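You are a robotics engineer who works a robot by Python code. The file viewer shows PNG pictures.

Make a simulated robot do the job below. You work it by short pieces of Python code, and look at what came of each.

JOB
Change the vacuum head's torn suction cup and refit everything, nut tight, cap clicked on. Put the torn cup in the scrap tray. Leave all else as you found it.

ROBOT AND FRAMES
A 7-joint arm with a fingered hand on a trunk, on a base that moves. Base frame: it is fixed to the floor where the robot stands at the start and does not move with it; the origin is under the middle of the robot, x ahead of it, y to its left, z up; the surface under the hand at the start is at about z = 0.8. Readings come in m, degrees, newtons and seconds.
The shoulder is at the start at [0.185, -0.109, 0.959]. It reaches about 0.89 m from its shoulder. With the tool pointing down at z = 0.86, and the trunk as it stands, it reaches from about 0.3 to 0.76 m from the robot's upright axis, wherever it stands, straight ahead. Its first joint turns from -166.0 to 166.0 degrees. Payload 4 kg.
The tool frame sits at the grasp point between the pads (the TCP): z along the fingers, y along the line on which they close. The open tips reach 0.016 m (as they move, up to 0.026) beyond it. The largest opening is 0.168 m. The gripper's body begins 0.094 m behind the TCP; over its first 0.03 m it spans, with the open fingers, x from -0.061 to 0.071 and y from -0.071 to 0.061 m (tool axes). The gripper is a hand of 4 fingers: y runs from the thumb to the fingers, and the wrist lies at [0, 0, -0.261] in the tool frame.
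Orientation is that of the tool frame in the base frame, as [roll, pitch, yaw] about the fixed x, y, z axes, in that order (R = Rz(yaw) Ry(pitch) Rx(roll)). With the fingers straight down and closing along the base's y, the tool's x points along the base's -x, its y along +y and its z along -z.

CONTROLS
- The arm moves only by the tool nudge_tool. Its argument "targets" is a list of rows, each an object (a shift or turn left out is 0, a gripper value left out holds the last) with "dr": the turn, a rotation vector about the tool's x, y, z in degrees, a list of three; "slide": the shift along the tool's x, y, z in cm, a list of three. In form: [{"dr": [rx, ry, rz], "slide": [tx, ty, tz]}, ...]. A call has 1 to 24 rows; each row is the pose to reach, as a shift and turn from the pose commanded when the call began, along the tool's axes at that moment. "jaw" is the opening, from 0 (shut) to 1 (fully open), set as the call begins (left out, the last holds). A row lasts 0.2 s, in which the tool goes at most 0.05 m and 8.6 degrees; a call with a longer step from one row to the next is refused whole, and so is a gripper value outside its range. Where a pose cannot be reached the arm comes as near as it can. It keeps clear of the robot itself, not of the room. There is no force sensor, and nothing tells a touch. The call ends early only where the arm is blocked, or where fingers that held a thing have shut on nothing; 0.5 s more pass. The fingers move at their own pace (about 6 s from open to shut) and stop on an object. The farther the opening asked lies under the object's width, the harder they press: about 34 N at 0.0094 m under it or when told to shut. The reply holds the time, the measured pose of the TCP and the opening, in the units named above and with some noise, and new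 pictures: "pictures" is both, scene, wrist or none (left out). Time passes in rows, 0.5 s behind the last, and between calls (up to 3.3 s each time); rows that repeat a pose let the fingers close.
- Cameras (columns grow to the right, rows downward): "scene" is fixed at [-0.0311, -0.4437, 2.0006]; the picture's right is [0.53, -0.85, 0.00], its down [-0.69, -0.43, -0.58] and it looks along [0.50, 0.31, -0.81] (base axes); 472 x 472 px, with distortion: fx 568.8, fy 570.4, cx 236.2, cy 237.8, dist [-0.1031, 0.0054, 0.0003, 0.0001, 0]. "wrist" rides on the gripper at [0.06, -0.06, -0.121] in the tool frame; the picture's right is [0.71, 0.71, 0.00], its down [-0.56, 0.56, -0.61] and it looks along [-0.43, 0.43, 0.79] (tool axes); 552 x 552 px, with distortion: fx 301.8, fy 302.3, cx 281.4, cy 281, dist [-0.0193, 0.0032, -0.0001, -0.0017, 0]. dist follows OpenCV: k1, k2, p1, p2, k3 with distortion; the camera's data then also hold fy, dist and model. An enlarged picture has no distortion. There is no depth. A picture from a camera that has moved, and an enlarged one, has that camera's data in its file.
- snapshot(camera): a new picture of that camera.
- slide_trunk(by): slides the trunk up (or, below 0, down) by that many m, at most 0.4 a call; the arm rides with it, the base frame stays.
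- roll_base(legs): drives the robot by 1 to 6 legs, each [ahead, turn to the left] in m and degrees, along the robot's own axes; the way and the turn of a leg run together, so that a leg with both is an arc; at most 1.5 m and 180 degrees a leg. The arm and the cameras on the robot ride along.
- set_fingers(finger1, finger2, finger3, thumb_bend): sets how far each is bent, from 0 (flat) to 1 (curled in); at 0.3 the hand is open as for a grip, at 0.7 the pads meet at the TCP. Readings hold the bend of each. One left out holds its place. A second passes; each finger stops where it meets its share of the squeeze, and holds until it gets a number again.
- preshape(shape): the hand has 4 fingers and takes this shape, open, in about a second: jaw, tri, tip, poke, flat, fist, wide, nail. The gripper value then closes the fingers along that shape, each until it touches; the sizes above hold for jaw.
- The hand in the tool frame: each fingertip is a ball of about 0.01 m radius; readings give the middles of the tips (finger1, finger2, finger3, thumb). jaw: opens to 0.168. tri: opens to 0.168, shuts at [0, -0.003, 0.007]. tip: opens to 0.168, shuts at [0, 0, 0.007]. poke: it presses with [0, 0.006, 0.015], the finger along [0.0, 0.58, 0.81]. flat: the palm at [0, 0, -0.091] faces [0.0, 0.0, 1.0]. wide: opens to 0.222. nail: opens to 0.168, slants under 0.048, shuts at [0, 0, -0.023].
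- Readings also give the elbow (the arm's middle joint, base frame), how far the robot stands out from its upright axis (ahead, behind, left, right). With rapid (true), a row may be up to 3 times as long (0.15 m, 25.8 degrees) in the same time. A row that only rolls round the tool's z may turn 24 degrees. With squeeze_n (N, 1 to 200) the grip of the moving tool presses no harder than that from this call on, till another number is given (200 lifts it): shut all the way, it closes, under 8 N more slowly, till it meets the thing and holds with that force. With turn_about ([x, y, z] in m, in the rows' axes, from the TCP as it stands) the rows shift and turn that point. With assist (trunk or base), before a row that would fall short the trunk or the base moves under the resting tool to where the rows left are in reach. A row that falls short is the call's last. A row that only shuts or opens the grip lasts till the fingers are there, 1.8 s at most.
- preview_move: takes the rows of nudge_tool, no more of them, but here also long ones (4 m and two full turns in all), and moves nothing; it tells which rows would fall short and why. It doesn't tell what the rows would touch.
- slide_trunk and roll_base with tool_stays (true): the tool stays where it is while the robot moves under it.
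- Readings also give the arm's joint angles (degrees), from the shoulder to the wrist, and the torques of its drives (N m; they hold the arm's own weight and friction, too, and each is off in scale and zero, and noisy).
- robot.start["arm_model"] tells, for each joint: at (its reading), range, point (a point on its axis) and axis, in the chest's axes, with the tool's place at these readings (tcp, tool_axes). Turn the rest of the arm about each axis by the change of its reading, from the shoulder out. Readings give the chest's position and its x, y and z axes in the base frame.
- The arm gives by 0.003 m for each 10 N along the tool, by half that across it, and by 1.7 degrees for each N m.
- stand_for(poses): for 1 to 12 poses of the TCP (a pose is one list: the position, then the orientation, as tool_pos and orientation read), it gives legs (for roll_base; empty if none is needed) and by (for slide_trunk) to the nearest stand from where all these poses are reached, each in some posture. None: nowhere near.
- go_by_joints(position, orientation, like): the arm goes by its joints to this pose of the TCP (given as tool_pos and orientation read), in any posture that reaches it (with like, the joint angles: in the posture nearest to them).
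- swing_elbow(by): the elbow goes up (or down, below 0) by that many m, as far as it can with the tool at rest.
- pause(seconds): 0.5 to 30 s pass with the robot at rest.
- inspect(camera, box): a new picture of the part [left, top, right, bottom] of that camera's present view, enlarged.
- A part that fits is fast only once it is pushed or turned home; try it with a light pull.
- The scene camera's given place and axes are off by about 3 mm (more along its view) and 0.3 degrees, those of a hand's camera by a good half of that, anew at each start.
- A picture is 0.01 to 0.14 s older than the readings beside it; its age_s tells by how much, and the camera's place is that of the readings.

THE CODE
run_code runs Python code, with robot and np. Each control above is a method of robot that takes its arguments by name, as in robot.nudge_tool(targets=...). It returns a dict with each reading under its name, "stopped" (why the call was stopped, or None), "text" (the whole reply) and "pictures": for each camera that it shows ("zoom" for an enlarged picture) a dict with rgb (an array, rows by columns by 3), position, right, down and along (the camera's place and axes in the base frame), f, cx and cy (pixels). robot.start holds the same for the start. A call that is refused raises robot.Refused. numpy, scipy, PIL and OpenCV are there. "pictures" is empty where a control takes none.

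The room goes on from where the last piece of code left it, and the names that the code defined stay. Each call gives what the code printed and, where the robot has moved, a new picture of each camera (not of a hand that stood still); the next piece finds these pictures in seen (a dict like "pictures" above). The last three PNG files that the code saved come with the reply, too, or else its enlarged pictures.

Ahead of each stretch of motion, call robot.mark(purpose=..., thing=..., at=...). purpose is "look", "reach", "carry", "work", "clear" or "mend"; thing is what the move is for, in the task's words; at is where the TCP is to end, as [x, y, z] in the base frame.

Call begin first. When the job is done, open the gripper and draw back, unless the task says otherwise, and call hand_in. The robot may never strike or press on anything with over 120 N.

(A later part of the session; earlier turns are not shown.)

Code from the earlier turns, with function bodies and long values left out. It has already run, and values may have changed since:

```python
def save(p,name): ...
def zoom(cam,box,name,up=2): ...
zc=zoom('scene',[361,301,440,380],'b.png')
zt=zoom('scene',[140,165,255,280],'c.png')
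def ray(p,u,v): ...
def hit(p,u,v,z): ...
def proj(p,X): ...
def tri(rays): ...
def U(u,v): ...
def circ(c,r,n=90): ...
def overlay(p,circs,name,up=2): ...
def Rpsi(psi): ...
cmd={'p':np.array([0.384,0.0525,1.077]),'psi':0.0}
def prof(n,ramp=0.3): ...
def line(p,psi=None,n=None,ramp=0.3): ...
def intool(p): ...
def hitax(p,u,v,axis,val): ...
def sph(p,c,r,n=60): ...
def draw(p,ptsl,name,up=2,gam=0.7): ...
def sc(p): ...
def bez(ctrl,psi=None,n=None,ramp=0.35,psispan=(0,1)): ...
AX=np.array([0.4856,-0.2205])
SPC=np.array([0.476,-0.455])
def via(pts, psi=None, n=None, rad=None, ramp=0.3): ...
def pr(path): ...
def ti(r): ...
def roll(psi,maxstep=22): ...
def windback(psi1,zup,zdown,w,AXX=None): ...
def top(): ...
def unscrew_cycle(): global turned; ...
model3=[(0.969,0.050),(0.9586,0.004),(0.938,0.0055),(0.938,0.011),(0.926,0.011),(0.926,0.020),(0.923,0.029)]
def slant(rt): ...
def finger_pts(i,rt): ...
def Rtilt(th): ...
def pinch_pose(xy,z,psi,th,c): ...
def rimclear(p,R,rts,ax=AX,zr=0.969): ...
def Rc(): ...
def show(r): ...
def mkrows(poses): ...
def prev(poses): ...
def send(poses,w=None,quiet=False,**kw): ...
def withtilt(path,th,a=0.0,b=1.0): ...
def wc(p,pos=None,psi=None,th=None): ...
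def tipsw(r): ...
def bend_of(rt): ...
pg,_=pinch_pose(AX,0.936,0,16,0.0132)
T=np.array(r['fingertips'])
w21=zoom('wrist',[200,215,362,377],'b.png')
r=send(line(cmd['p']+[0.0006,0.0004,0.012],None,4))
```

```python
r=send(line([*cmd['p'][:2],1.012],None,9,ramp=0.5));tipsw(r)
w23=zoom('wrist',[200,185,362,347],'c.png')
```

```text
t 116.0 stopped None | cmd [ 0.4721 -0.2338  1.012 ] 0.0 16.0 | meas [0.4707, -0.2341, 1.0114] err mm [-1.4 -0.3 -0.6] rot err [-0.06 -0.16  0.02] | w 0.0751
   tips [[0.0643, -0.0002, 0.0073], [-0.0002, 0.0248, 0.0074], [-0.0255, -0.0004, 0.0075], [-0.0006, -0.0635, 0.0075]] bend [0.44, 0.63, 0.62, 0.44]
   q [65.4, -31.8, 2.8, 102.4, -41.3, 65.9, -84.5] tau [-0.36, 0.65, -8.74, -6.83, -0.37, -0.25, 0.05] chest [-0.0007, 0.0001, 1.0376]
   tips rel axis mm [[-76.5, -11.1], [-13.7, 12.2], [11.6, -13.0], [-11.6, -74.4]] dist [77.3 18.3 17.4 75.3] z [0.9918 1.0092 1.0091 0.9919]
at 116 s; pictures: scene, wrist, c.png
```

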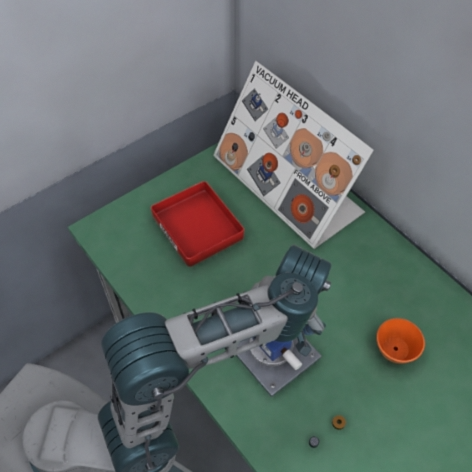

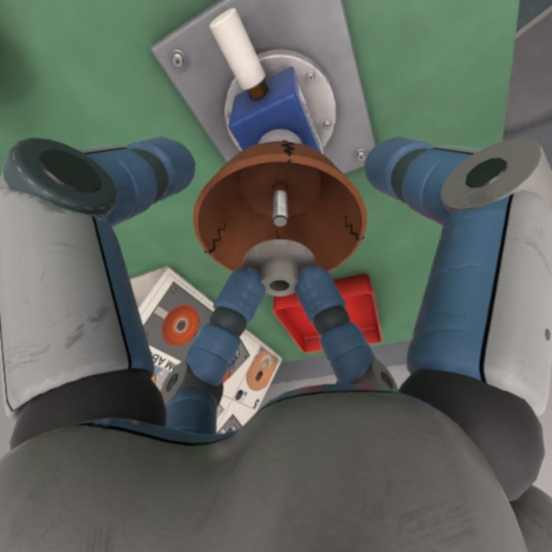

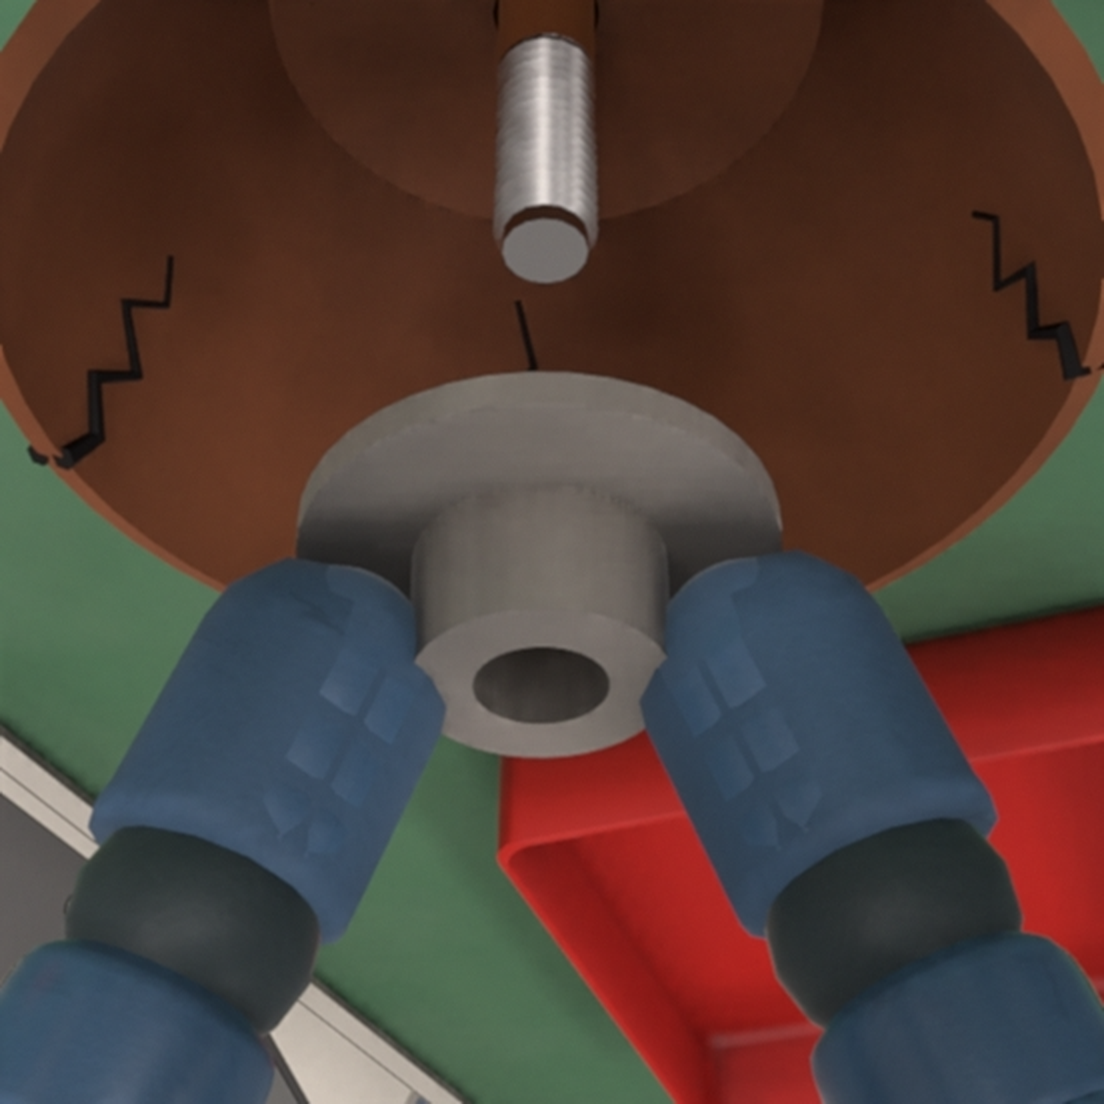

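```python
SPC=np.array([0.485,-0.465])
pe,_=pinch_pose(SPC,0.8165,0,3,0.0127)
path=withtilt(via([[*pe[:2],1.02],pe],0,19,[(0.07,0.12)],ramp=0.38),3,0.1,0.75)
for p,ps,th in path: print(p,round(th),round(np.linalg.norm(p[:2]-AX),3),np.array(rimclear(p,Rpsi(ps)@Rtilt(th),[0.064,0.025,0.025,0.064]))[:,0])
t=prev(path);print(t)
if t.startswith('every'):
    robot.mark(purpose='carry',thing='spacer',at=pe.tolist())
    r=send(path);tipsw(r)
    w24=zoom('wrist',[200,185,362,347],'c.png')
```

```text
[ 0.4721 -0.2361  1.0121] 16 0.021 [19.6 39.7 37.7 20.9]
[ 0.4721 -0.2433  1.0123] 16 0.026 [20.9 42.  34.5 26.6]
[ 0.4721 -0.2553  1.0127] 16 0.037 [24.3 40.6 29.9 37. ]
[ 0.4721 -0.272   1.0133] 15 0.053 [31.5 33.3 27.5 52.7]
[ 0.4721 -0.2935  1.014 ] 14 0.074 [44.  27.9 33.1 73.5]
[ 0.4721 -0.3198  1.0148] 13 0.1 [62.9 34.1 49.6 99.5]
[ 0.4721 -0.3508  1.0158] 11 0.131 [ 88.2  54.6  75.2 130.4]
[ 0.4721 -0.3853  1.017 ] 10 0.165 [118.6  84.  106.8 164.9]
[ 0.4721 -0.4198  1.0171] 8 0.2 [150.2 114.3 139.3 199.3]
[ 0.4721 -0.4503  1.0025] 7 0.23 [176.7 133.3 165.8 228.2]
[ 0.4721 -0.468   0.9732] 5 0.248 [192.6 135.2 181.3 245.1]
[ 0.4721 -0.4756  0.9396] 4 0.255 [203.5 134.3 191.3 255.8]
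[ 0.4721 -0.4778  0.9086] 3 0.258 [209.9 135.9 196.8 264.1]
[ 0.4721 -0.4779  0.8823] 3 0.258 [213.6 140.8 200.7 271.5]
[ 0.4721 -0.4779  0.8608] 3 0.258 [218.2 146.9 205.9 278.1]
[ 0.4721 -0.4779  0.8441] 3 0.258 [223.  152.7 210.7 283.2]
[ 0.4721 -0.4779  0.8321] 3 0.258 [226.4 157.6 214.4 286.9]
[ 0.4721 -0.4779  0.8249] 3 0.258 [228.7 160.7 216.9 289.1]
[ 0.4721 -0.4779  0.8226] 3 0.258 [229.6 161.7 217.8 289.9]
would fall short: row 8, 9, 10 (row 8: the arm can't take that pose from this posture; short by 0.008 m and 0.0 degrees; another posture of the arm reaches the last pose; with assist the robot looks for a place from which the rows are in reach)
fingertips at the last pose, as now bent (base frame): [[0.408, -0.478, 0.813], [0.472, -0.454, 0.816], [0.497, -0.478, 0.816], [0.472, -0.542, 0.813]]
at 116 s; pictures: scene, wrist
```

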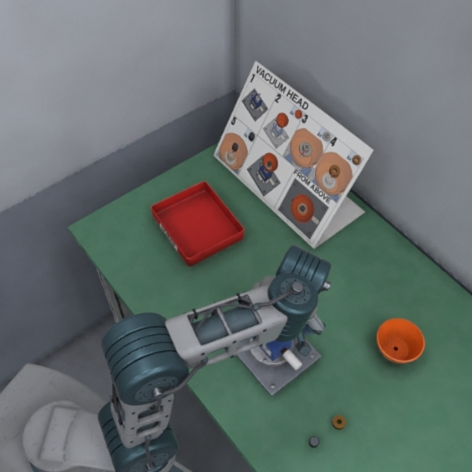

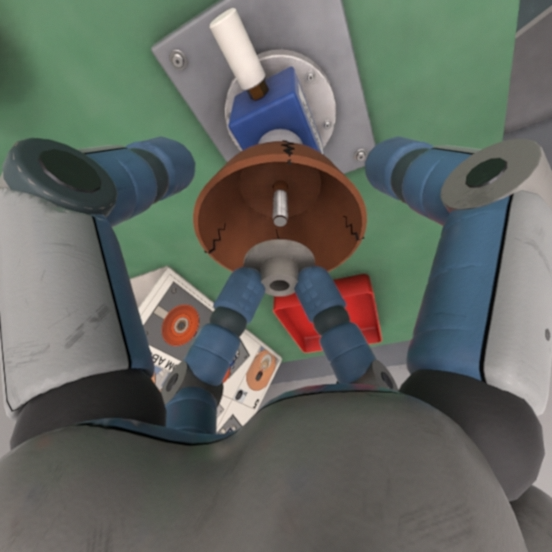

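```python
path=withtilt(via([[*pe[:2],1.0],pe],0,19,[(0.1,0.12)],ramp=0.38),3,0.0,0.42)
for p,ps,th in path[:12]: print(p,round(th),round(np.linalg.norm(p[:2]-AX),3),np.array(rimclear(p,Rpsi(ps)@Rtilt(th),[0.064,0.025,0.025,0.064]))[:,0])
t=prev(path);print(t)
if t.startswith('every'):
    robot.mark(purpose='carry',thing='spacer',at=pe.tolist())
    r=send(path);tipsw(r)
    w24=zoom('wrist',[200,185,362,347],'c.png')
```

```text
[ 0.4721 -0.236   1.0119] 15 0.021 [19.8 39.3 37.5 21.1]
[ 0.4721 -0.2427  1.0116] 14 0.026 [21.7 40.8 33.6 27. ]
[ 0.4721 -0.254   1.011 ] 12 0.036 [25.5 38.7 27.6 37.3]
[ 0.4721 -0.2697  1.0102] 9 0.051 [32.4 30.1 22.7 52.2]
[ 0.4721 -0.29    1.0092] 7 0.071 [43.7 21.3 25.4 71.7]
[ 0.4721 -0.3147  1.008 ] 5 0.095 [60.5 23.8 40.  95.7]
[ 0.4721 -0.3439  1.0066] 4 0.124 [ 83.2  42.5  64.2 124.2]
[ 0.4721 -0.3764  1.005 ] 3 0.156 [110.4  69.1  94.2 156. ]
[ 0.4721 -0.4084  1.0001] 3 0.188 [138.3  93.7 124.2 187. ]
[ 0.4721 -0.4375  0.9861] 3 0.217 [164.1 111.1 151.4 215.1]
[ 0.4721 -0.4593  0.9622] 3 0.239 [185.2 121.9 173.2 237.2]
[ 0.4721 -0.4718  0.9323] 3 0.252 [200.8 129.2 188.1 253.2]
every row is in reach
fingertips at the last pose, as now bent (base frame): [[0.408, -0.478, 0.813], [0.472, -0.454, 0.816], [0.497, -0.478, 0.816], [0.472, -0.542, 0.813]]
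t 120.0 stopped None | cmd [ 0.4721 -0.4779  0.8226] 0.0 3.0 | meas [0.4713, -0.4774, 0.8245] err mm [-0.8  0.5  1.9] rot err [ 0.18 -0.08  0.15] | w 0.0751
   tips [[0.0643, -0.0002, 0.0073], [-0.0002, 0.0248, 0.0074], [-0.0255, -0.0004, 0.0075], [-0.0006, -0.0635, 0.0075]] bend [0.44, 0.63, 0.62, 0.44]
   q [69.8, -24.8, 45.7, 74.3, -6.1, 59.8, -129.9] tau [0.28, 0.07, -16.07, -5.52, -0.21, -0.14, 0.04] chest [-0.0009, 0.0001, 1.0377]
   tips rel axis mm [[-78.3, -256.8], [-13.8, -231.8], [11.5, -257.0], [-13.4, -320.1]] dist [268.5 232.3 257.3 320.4] z [0.8148 0.818  0.8179 0.8147]
at 120 s; pictures: scene, wrist, c.png
```

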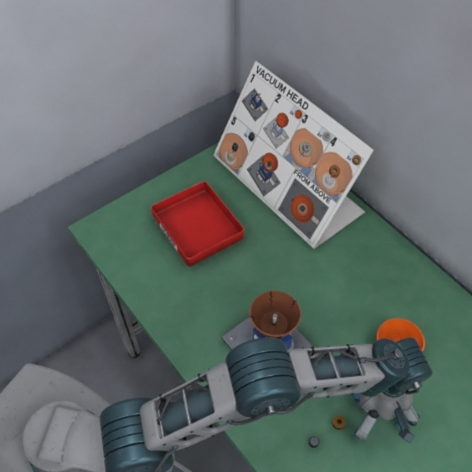

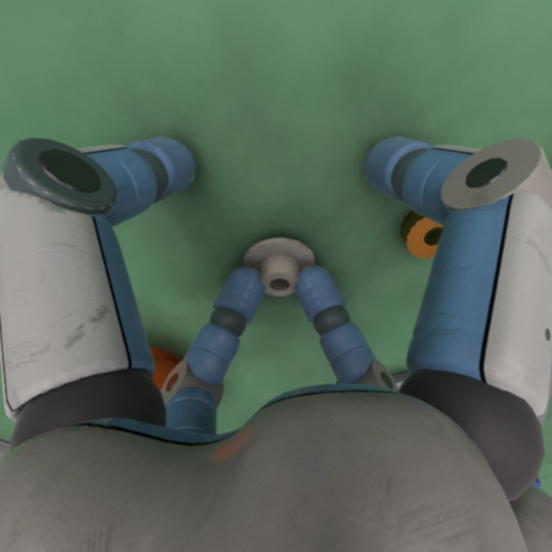

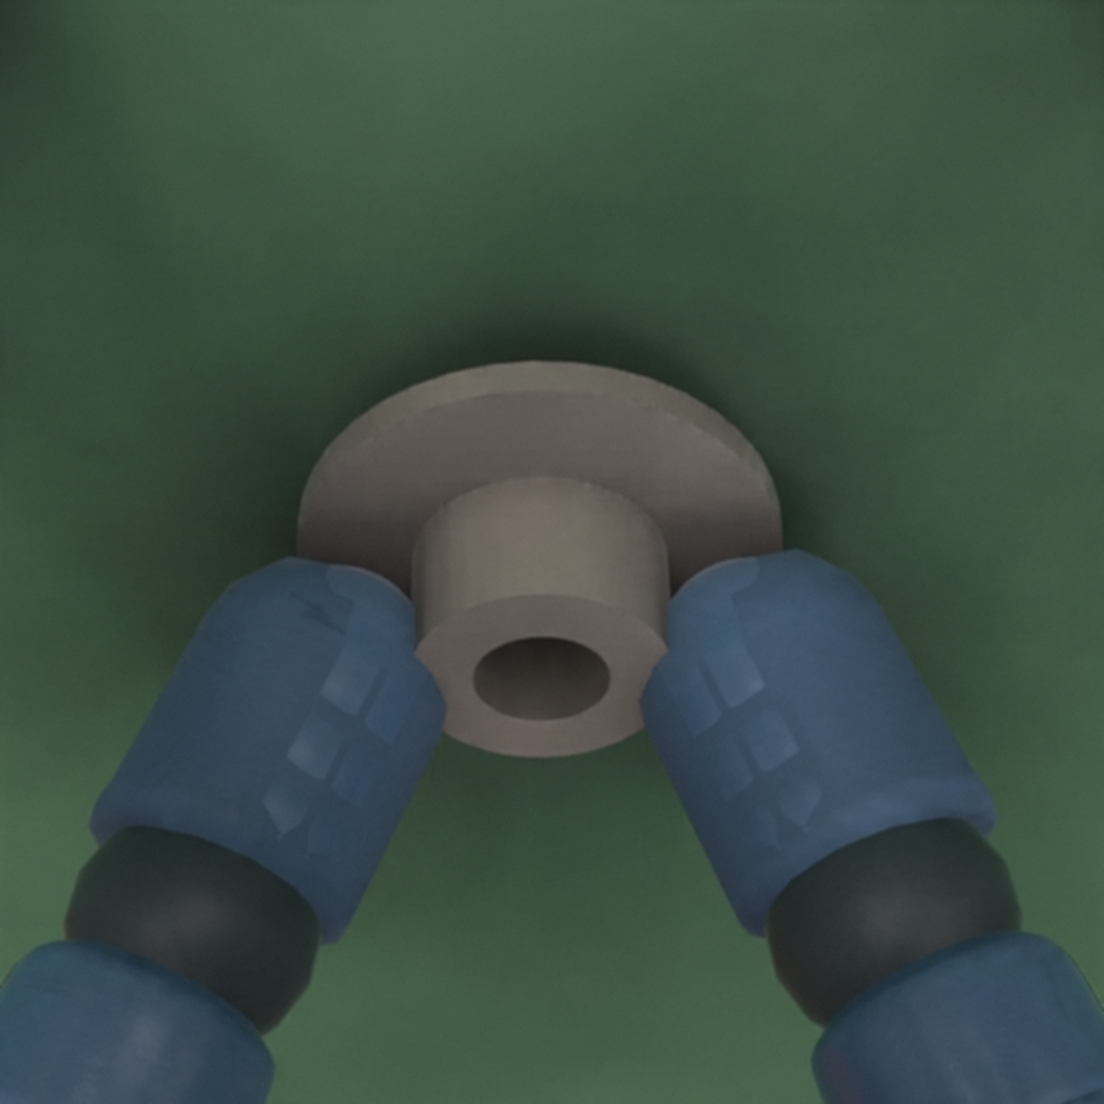

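```python
r=send(line(cmd['p']+[0,0,-0.0022],None,1));tipsw(r)
robot.mark(purpose='clear',thing='spacer',at=(cmd['p']+[0,0,0.03]).tolist())
r=send([(cmd['p']+[0,0,dz],0,3) for dz in (0.0002,0.0004,0.001,0.002,0.005,0.011,0.02)],w=0.125);tipsw(r)
w25=zoom('wrist',[200,165,362,327],'c.png');P25=(np.array(r['tool_pos']),0,3)
```

```text
t 120.7 stopped None | cmd [ 0.4721 -0.4779  0.8204] 0.0 3.0 | meas [0.4728, -0.4776, 0.8202] err mm [ 0.7  0.3 -0.2] rot err [ 0.18 -0.08  0.15] | w 0.0751
   tips [[0.0643, -0.0002, 0.0073], [-0.0002, 0.0248, 0.0074], [-0.0255, -0.0004, 0.0075], [-0.0006, -0.0635, 0.0075]] bend [0.44, 0.63, 0.62, 0.44]
   q [69.8, -24.8, 46.0, 74.3, -6.2, 59.5, -129.8] tau [-0.67, -0.14, -15.59, -5.75, -0.19, -0.07, 0.0] chest [-0.0008, 0.0, 1.0376]
   tips rel axis mm [[-76.8, -257.0], [-12.3, -232.0], [13.0, -257.2], [-11.9, -320.3]] dist [268.2 232.4 257.6 320.5] z [0.8105 0.8137 0.8136 0.8104]
t 123.7 stopped None | cmd [ 0.4721 -0.4779  0.8404] 0.0 3.0 | meas [0.4715, -0.4775, 0.841] err mm [-0.6  0.4  0.6] rot err [-0.02  0.02  0.24] | w 0.1249
   tips [[0.0729, 0.0003, 0.0075], [0.0008, 0.0719, 0.006], [-0.0723, -0.0003, 0.0067], [-0.0002, -0.0716, 0.0065]] bend [0.4, 0.4, 0.4, 0.4]
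   q [69.5, -24.5, 43.8, 73.9, -6.4, 62.0, -129.5] tau [-0.43, 0.52, -15.87, -6.5, -0.2, 0.02, 0.02] chest [-0.0008, 0.0001, 1.0376]
   tips rel axis mm [[-86.7, -256.4], [-14.7, -184.9], [58.4, -257.1], [-13.6, -328.3]] dist [270.6 185.5 263.7 328.6] z [0.8308 0.8376 0.837  0.8319]
at 124 s; pictures: scene, wrist, c.png
```

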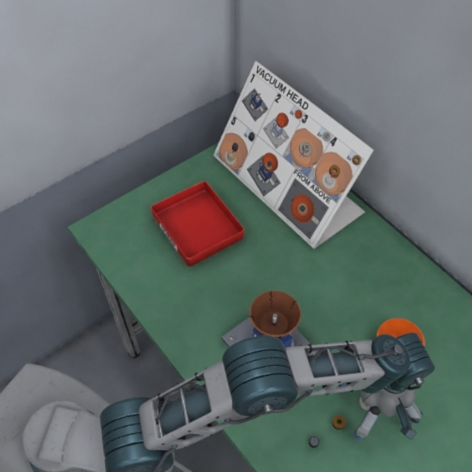

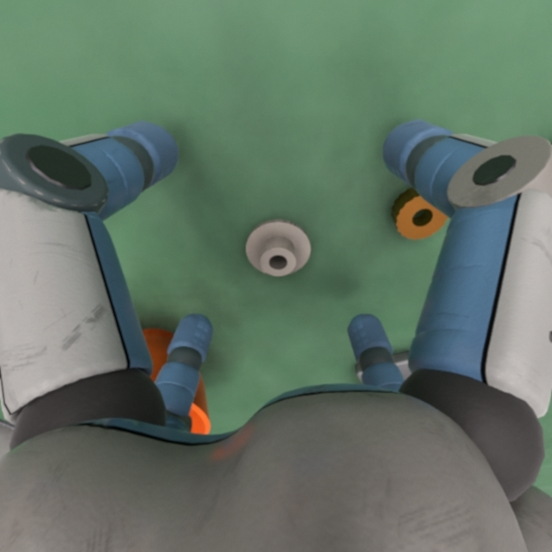

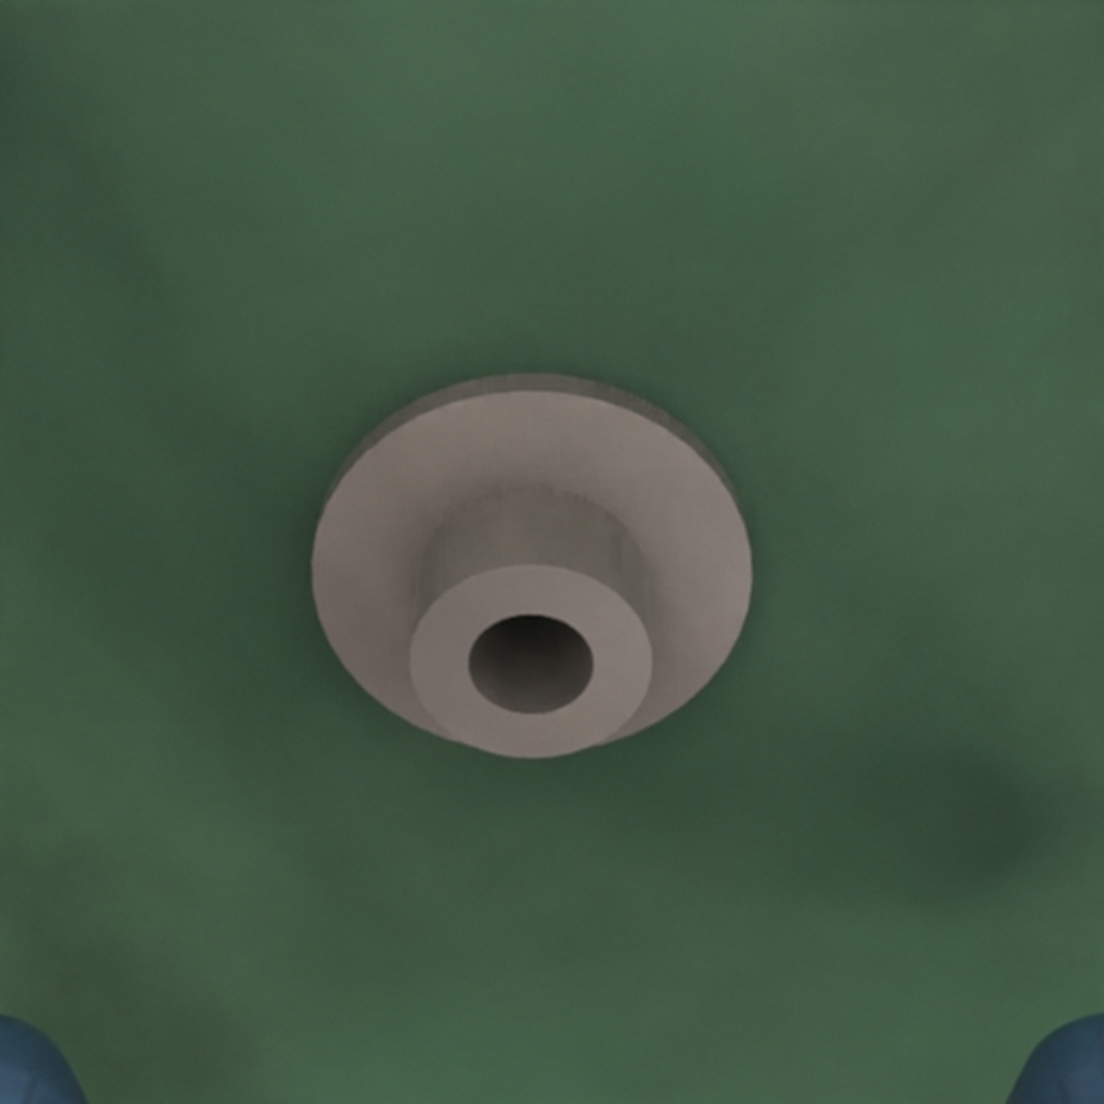

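```python
SPCat=hit(wc(w25,*P25),*U(531,664),0.8155)[:2];print('spacer',SPCat)
TR=np.array([hit(sc(zt),*U(*uv),0.835) for uv in [(97,345),(530,137),(853,525),(395,768)]]);print(TR,TR.mean(0))
for z in (0.852,0.856,0.86): print(hit(sc(zc),*U(469,464),z),hit(sc(zc),*U(412,560),z-0.046))
NEW=hit(sc(zc),*U(469,464),0.856)[:2];TRAY=TR.mean(0)[:2]
for nm,pts in (('tray',[[*AX,1.05],[*TRAY,1.0],[*TRAY,0.93],[*TRAY,0.86]]),('new',[[*AX,1.05],[*NEW,0.95],[*NEW,0.90],[*NEW,0.855]])):
    print(nm,prev([(np.array(p),0,0) for p in pts]))
print(robot.stand_for(poses=[[*NEW,0.855,180,0,180],[*NEW,0.90,180,0,180],[*AX,1.04,180,0,180],[*TRAY,0.86,180,0,180]])['text'])
print(r['text'])
```

```text
spacer [ 0.4845 -0.4665]
[[ 0.6547  0.2402  0.835 ]
 [ 0.8019  0.1707  0.835 ]
 [ 0.7208 -0.0044  0.835 ]
 [ 0.5702  0.0658  0.835 ]] [0.6869 0.1181 0.835 ]
[ 0.6303 -0.4684  0.852 ] [ 0.6312 -0.4676  0.806 ]
[ 0.628  -0.4683  0.856 ] [ 0.629  -0.4676  0.81  ]
[ 0.6258 -0.4682  0.86  ] [ 0.6268 -0.4675  0.814 ]
tray every row is in reach
fingertips at the last pose, as now bent (base frame): [[0.614, 0.118, 0.853], [0.687, 0.19, 0.854], [0.759, 0.118, 0.853], [0.687, 0.046, 0.853]]
new would fall short: row 2, 3, 4 (row 2: the arm can't take that pose from this posture; short by 0.056 m and 0.0 degrees; no clear posture reaches the last pose from here; it does with the base 0.1 m ahead and 0.0 to the left; it does with the tool turned by [-15.0, 0.0, 0.0] degrees about the base axes; with assist the robot looks for a place from which the rows are in reach)
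fingertips at the last pose, as now bent (base frame): [[0.555, -0.468, 0.848], [0.628, -0.396, 0.849], [0.7, -0.468, 0.848], [0.628, -0.54, 0.848]]
legs: [[0.0, -45.0], [0.1061, 0.0], [0.0, 75.0]]
by: 0.0
clock: 123.7
tool_pos: [0.4715, -0.4775, 0.841]
orientation: [177.9, 2.1, -179.8]
width: 0.1249
shape: jaw
bend: [0.4, 0.4, 0.4, 0.4]
fingertips: [[0.0729, 0.0003, 0.0075], [0.0008, 0.0719, 0.006], [-0.0723, -0.0003, 0.0067], [-0.0002, -0.0716, 0.0065]]
joint angles: [69.5, -24.5, 43.8, 73.9, -6.4, 62.0, -129.5]
joint torques: [-0.43, 0.52, -15.87, -6.5, -0.2, 0.02, 0.02]
elbow: [0.2641, -0.3022, 1.2003]
joints allow a turn about the tool's z of: [310.0, -50.0]
trunk travel left (down, up): [-0.523, 0.067]
robot x, y, heading: [-0.0012, -0.0023, -0.3]
stands out: [0.565, 0.255, 0.267, 0.575]
chest position: [-0.0008, 0.0001, 1.0376]
chest axes: [[1.0, 0.0, 0.0001], [0.0, 1.0, 0.0], [-0.0001, 0.0, 1.0]]
at 124 s; pictures: scene, wrist
```

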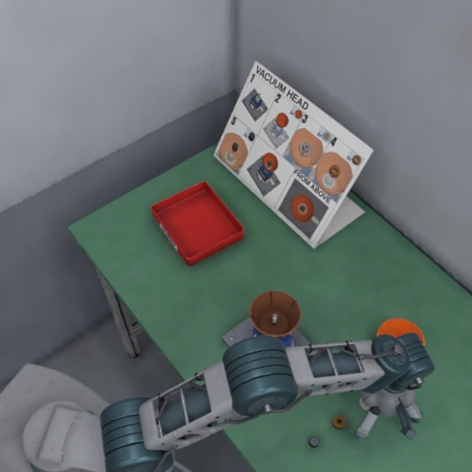

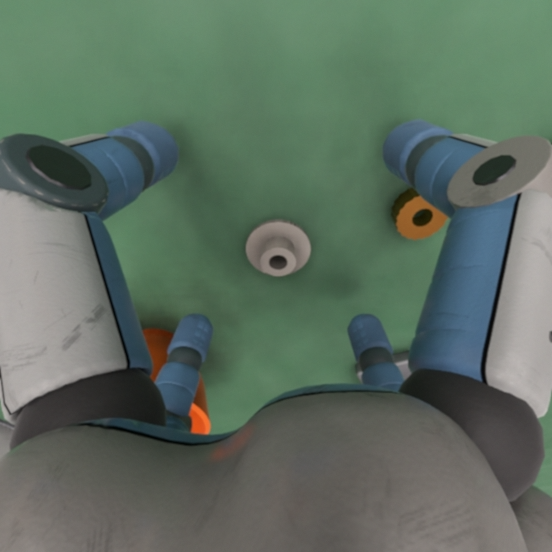

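```python
path=withtilt(via([[*cmd['p'][:2],1.02],[*AX,1.02],[*AX,0.968]],20,19,[(0.12,0.09),(0.05,0.035)],ramp=0.35),0,0,0.3)
for p,ps,th in path: print(p,round(th),round(np.linalg.norm(p[:2]-AX),3),np.array(rimclear(p,Rpsi(ps)@Rtilt(th),[0.0725]*4))[:,0])
t=prev(path);print(t)
ok=min(np.array(rimclear(p,Rpsi(ps)@Rtilt(th),[0.0725]*4))[:,0].min() for p,ps,th in path)>3
if t.startswith('every') and ok:
    robot.mark(purpose='reach',thing='torn cup',at=[*AX,0.968])
    r=send(path);tipsw(r)
    w26=zoom('wrist',[150,120,412,382],'b.png')
    if not r['stopped']:
        r=send(line(cmd['p'],None,1),w=0.0,squeeze_n=8);tipsw(r)
    w27=zoom('wrist',[150,120,412,382],'c.png')
```

```text
[ 0.4721 -0.4779  0.843 ] 3 0.258 [223.2 127.4 213.2 285.8]
[ 0.4721 -0.4779  0.8509] 2 0.258 [219.6 124.2 211.4 283.3]
[ 0.4721 -0.4779  0.8641] 1 0.258 [214.3 119.7 209.  280. ]
[ 0.4721 -0.4779  0.8827] 1 0.258 [208.4 114.2 206.8 276.2]
[ 0.4721 -0.4779  0.9065] 0 0.258 [203.6 109.7 206.  271.8]
[ 0.4722 -0.4756  0.9354] 0 0.255 [198.2 108.5 204.  264.8]
[ 0.4726 -0.4672  0.9687] 0 0.247 [187.  105.7 195.8 253.4]
[ 0.4736 -0.4484  0.9981] 0 0.228 [168.7  92.3 180.5 235.4]
[ 0.4752 -0.4185  1.0158] 0 0.198 [142.5  70.3 157.  207.9]
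[ 0.477  -0.3838  1.02  ] 0 0.163 [111.6  45.3 128.3 174.6]
[ 0.4789 -0.3486  1.02  ] 0 0.128 [ 81.7  29.9  99.7 140.5]
[ 0.4807 -0.3135  1.02  ] 0 0.093 [ 56.4  36.5  73.6 107.1]
[ 0.4825 -0.2792  1.02  ] 0 0.059 [39.8 40.  52.5 75.9]
[ 0.484  -0.2503  1.0182] 0 0.03 [32.3 28.2 38.9 51. ]
[ 0.4851 -0.2291  1.008 ] 0 0.009 [22.8 19.9 25.2 28.9]
[ 0.4856 -0.221   0.9918] 0 0.001 [11.6 11.3 11.8 12.1]
[ 0.4856 -0.2205  0.9786] 0 0.0 [6.6 6.6 6.6 6.6]
[ 0.4856 -0.2205  0.9706] 0 0.0 [7. 7. 7. 7.]
[ 0.4856 -0.2205  0.968 ] 0 0.0 [7.4 7.4 7.4 7.4]
every row is in reach
fingertips at the last pose, as now bent (base frame): [[0.417, -0.196, 0.961], [0.51, -0.153, 0.962], [0.553, -0.245, 0.961], [0.461, -0.288, 0.961]]
t 127.8 stopped None | cmd [ 0.4856 -0.2205  0.968 ] 20.0 0.0 | meas [0.4861, -0.2212, 0.9682] err mm [ 0.5 -0.7  0.2] rot err [-0.12  0.26  0.  ] | w 0.1249
   tips [[0.0729, 0.0003, 0.0075], [0.0008, 0.0719, 0.006], [-0.0723, -0.0003, 0.0067], [-0.0002, -0.0716, 0.0065]] bend [0.4, 0.4, 0.4, 0.4]
   q [57.6, -44.3, 6.5, 103.8, 0.5, 69.8, -83.7] tau [0.61, -0.05, -10.08, -6.42, -0.11, -0.1, 0.02] chest [-0.0006, 0.0001, 1.0375]
   tips rel axis mm [[-67.9, 24.5], [24.3, 67.1], [68.3, -25.7], [-23.8, -68.1]] dist [72.2 71.4 73.  72.1] z [0.9607 0.9622 0.9615 0.9617]
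t 129.6 stopped None | cmd [ 0.4856 -0.2205  0.968 ] 20.0 0.0 | meas [0.4859, -0.2212, 0.9683] err mm [ 0.3 -0.7  0.3] rot err [-0.12  0.26  0.  ] | w 0.094
   tips [[0.0565, 0.0005, 0.0057], [0.0007, 0.0573, 0.0065], [-0.0568, 0.0007, 0.0067], [-0.0004, -0.0563, 0.007]] bend [0.48, 0.48, 0.48, 0.48]
   q [57.6, -44.3, 6.4, 103.9, 0.5, 69.8, -83.7] tau [0.21, 0.19, -9.86, -6.7, 0.0, -0.05, 0.0] chest [-0.0006, 0.0, 1.0375]
   tips rel axis mm [[-52.6, 19.1], [19.2, 53.4], [53.9, -19.5], [-18.6, -53.7]] dist [56.  56.7 57.3 56.9] z [0.9626 0.9618 0.9616 0.9613]
at 130 s; pictures: scene, wrist, b.png, c.png
```

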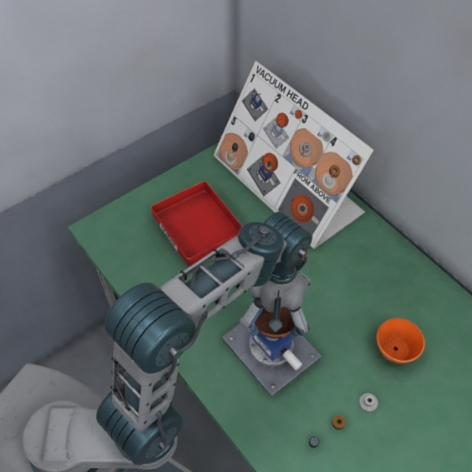

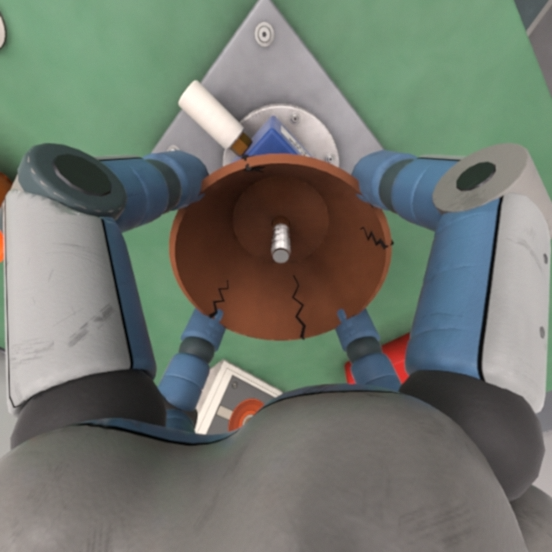

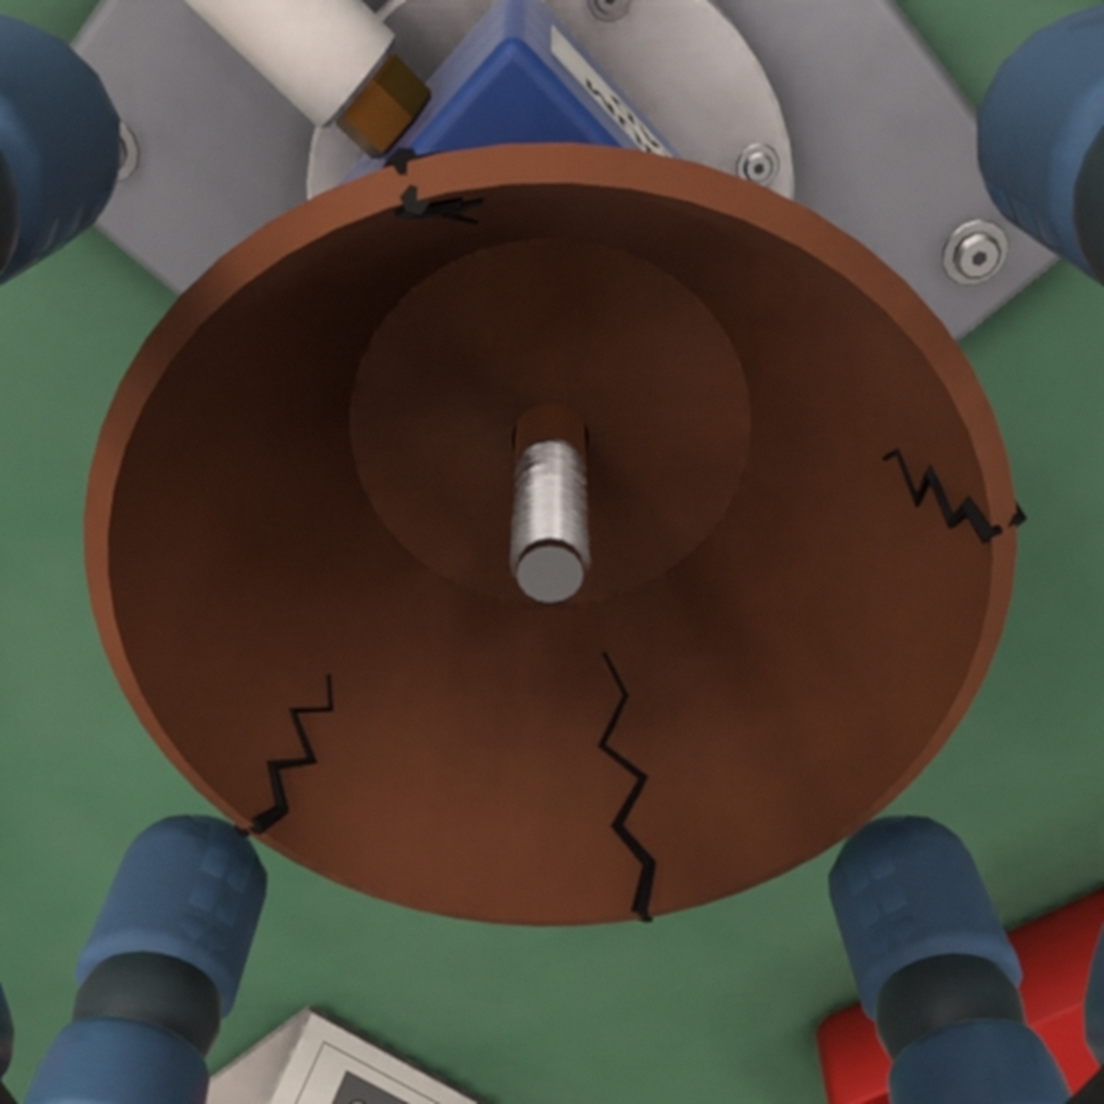

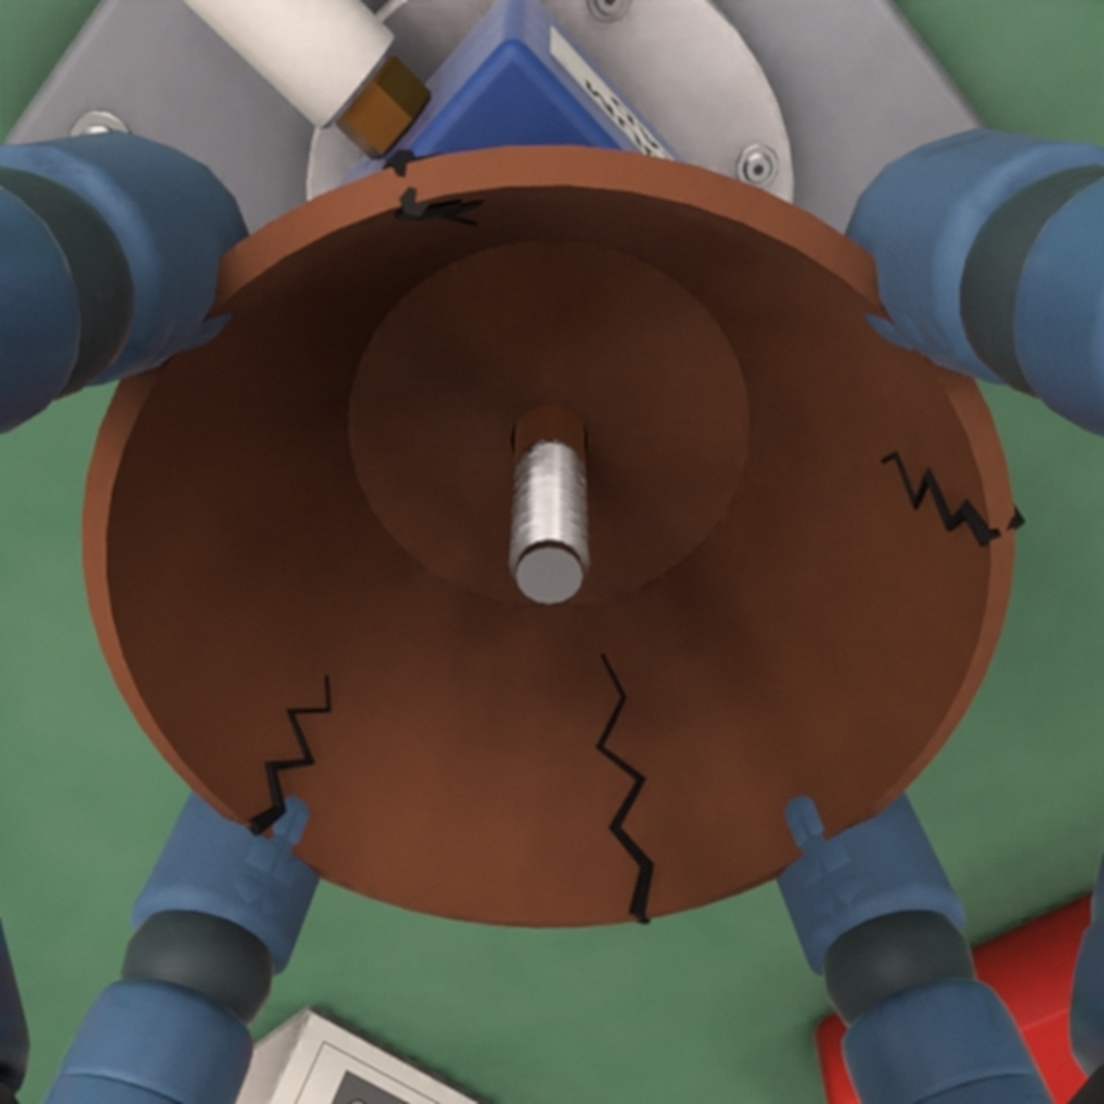

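```python
robot.mark(purpose='carry',thing='torn cup',at=[*TRAY,0.858])
r=send(line([*AX,1.03],None,9,ramp=0.5));tipsw(r)
w28=zoom('wrist',[150,120,412,382],'c.png')
s28=zoom('scene',[226,263,325,362],'b.png')
```

```text
t 131.7 stopped None | cmd [ 0.4856 -0.2205  1.03  ] 20.0 0.0 | meas [0.4852, -0.2213, 1.031] err mm [-0.4 -0.8  1. ] rot err [-0.12  0.26  0.  ] | w 0.0939
   tips [[0.0567, 0.0003, 0.0068], [0.0007, 0.0573, 0.0065], [-0.056, 0.0006, 0.0068], [-0.0004, -0.0563, 0.007]] bend [0.48, 0.48, 0.48, 0.48]
   q [55.6, -41.8, 3.8, 94.8, 1.1, 81.5, -85.0] tau [-0.09, 0.4, -9.32, -7.26, 0.05, 0.06, -0.02] chest [-0.0006, 0.0, 1.0375]
   tips rel axis mm [[-53.6, 18.9], [18.5, 53.3], [52.4, -19.4], [-19.3, -53.8]] dist [56.8 56.4 55.9 57.2] z [1.0242 1.0245 1.0242 1.024 ]
at 132 s; pictures: scene, wrist, c.png, b.png
```

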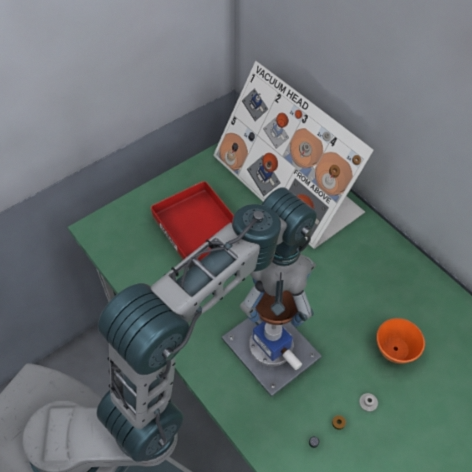

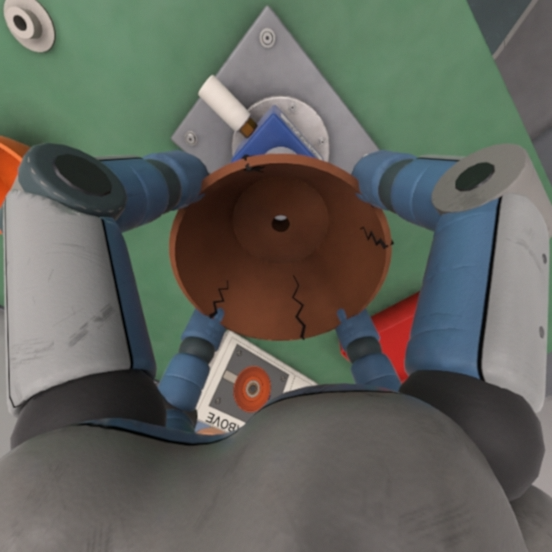

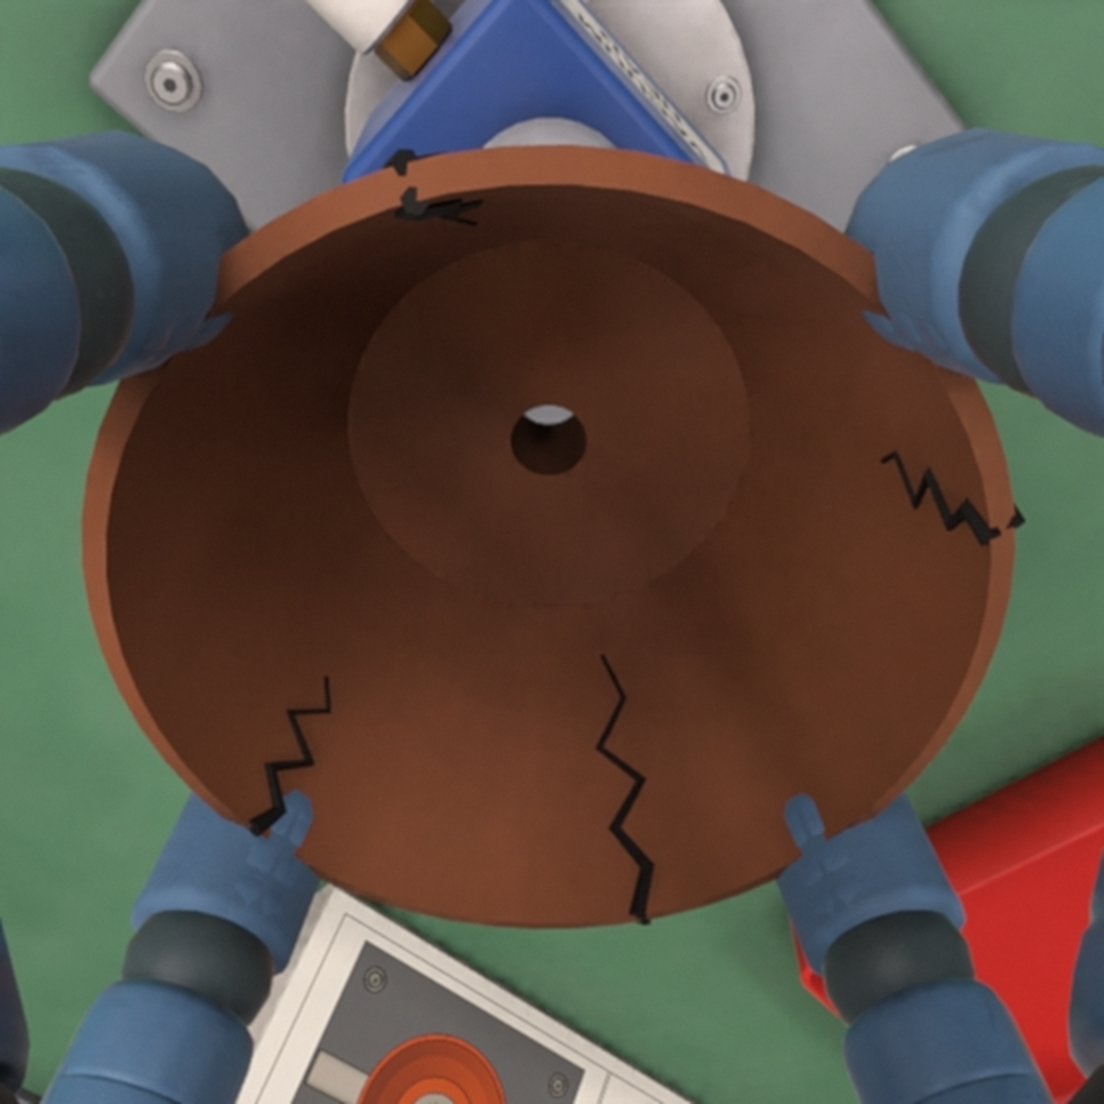

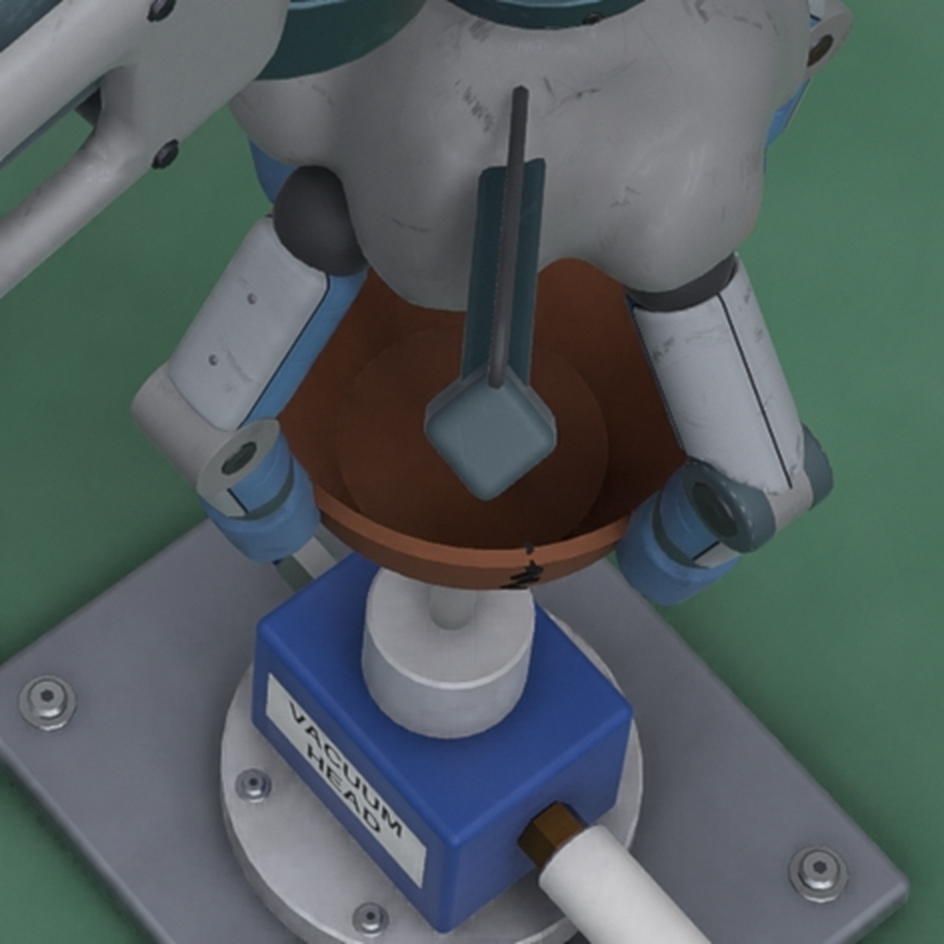

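```python
o,d=ray(sc(s28),*U(450,614));X,e=tri([(o,d),(np.r_[AX,0.9],np.array([0,0,1.]))]);print('seat',X,e)
seat=X[2]
path=via([[*TRAY,1.035],[*TRAY,0.8+0.968-seat+0.006]],20,20,[(0.16,0.12)],ramp=0.35)
pr(path);t=prev(path);print(t)
if t.startswith('every') and 0.903<seat<0.915:
    r=send(path)
    w29=zoom('wrist',[100,70,462,432],'c.png')
    s29=zoom('scene',[140,150,270,280],'b.png')
```

```text
seat [ 0.4855 -0.2204  0.9028] [np.float64(0.00013468676071195877), np.float64(0.0001346867607119467)]
[ 0.487  -0.2181  1.03  ] 20 0.003
[ 0.4913 -0.211   1.0301] 20 0.011
[ 0.4984 -0.199   1.0303] 20 0.025
[ 0.5083 -0.1823  1.0306] 20 0.044
[ 0.5211 -0.1609  1.0309] 20 0.069
[ 0.5367 -0.1346  1.0313] 20 0.1
[ 0.5551 -0.1036  1.0317] 20 0.136
[ 0.575  -0.0702  1.0322] 20 0.175
[ 0.5948 -0.0368  1.0327] 20 0.214
[ 0.6147 -0.0034  1.0328] 20 0.253
[0.6344 0.0298 1.0289] 20 0.291
[0.6535 0.0619 1.0185] 20 0.329
[0.6703 0.0902 0.9983] 20 0.361
[0.6813 0.1086 0.9695] 20 0.383
[0.6859 0.1163 0.9405] 20 0.392
[0.6869 0.1181 0.9156] 20 0.394
[0.6869 0.1181 0.8962] 20 0.394
[0.6869 0.1181 0.8823] 20 0.394
[0.6869 0.1181 0.874 ] 20 0.394
[0.6869 0.1181 0.8712] 20 0.394
every row is in reach
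fingertips at the last pose, as now bent (base frame): [[0.633, 0.137, 0.864], [0.706, 0.171, 0.864], [0.739, 0.099, 0.864], [0.667, 0.065, 0.864]]
at 132 s; pictures: scene, wrist
```

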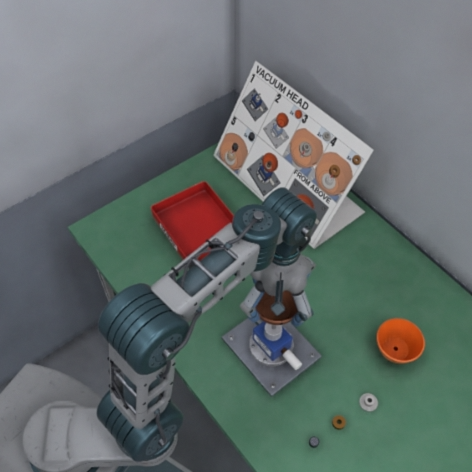

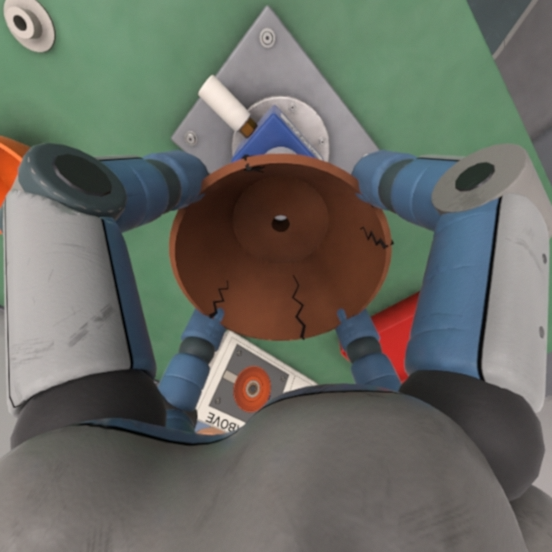

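```python
draw(sc(s28),[circ((*AX,0.903),0.019),circ((*AX,0.903),0.005),circ((*AX,0.880),0.019)],'a.png',3)
draw(wc(w28),[circ((*AX,1.03-0.968+h),0.0055,40) for h in (0.9225,0.903)],'b.png',2)
```

```text
at 132 s; pictures: a.png, b.png
```

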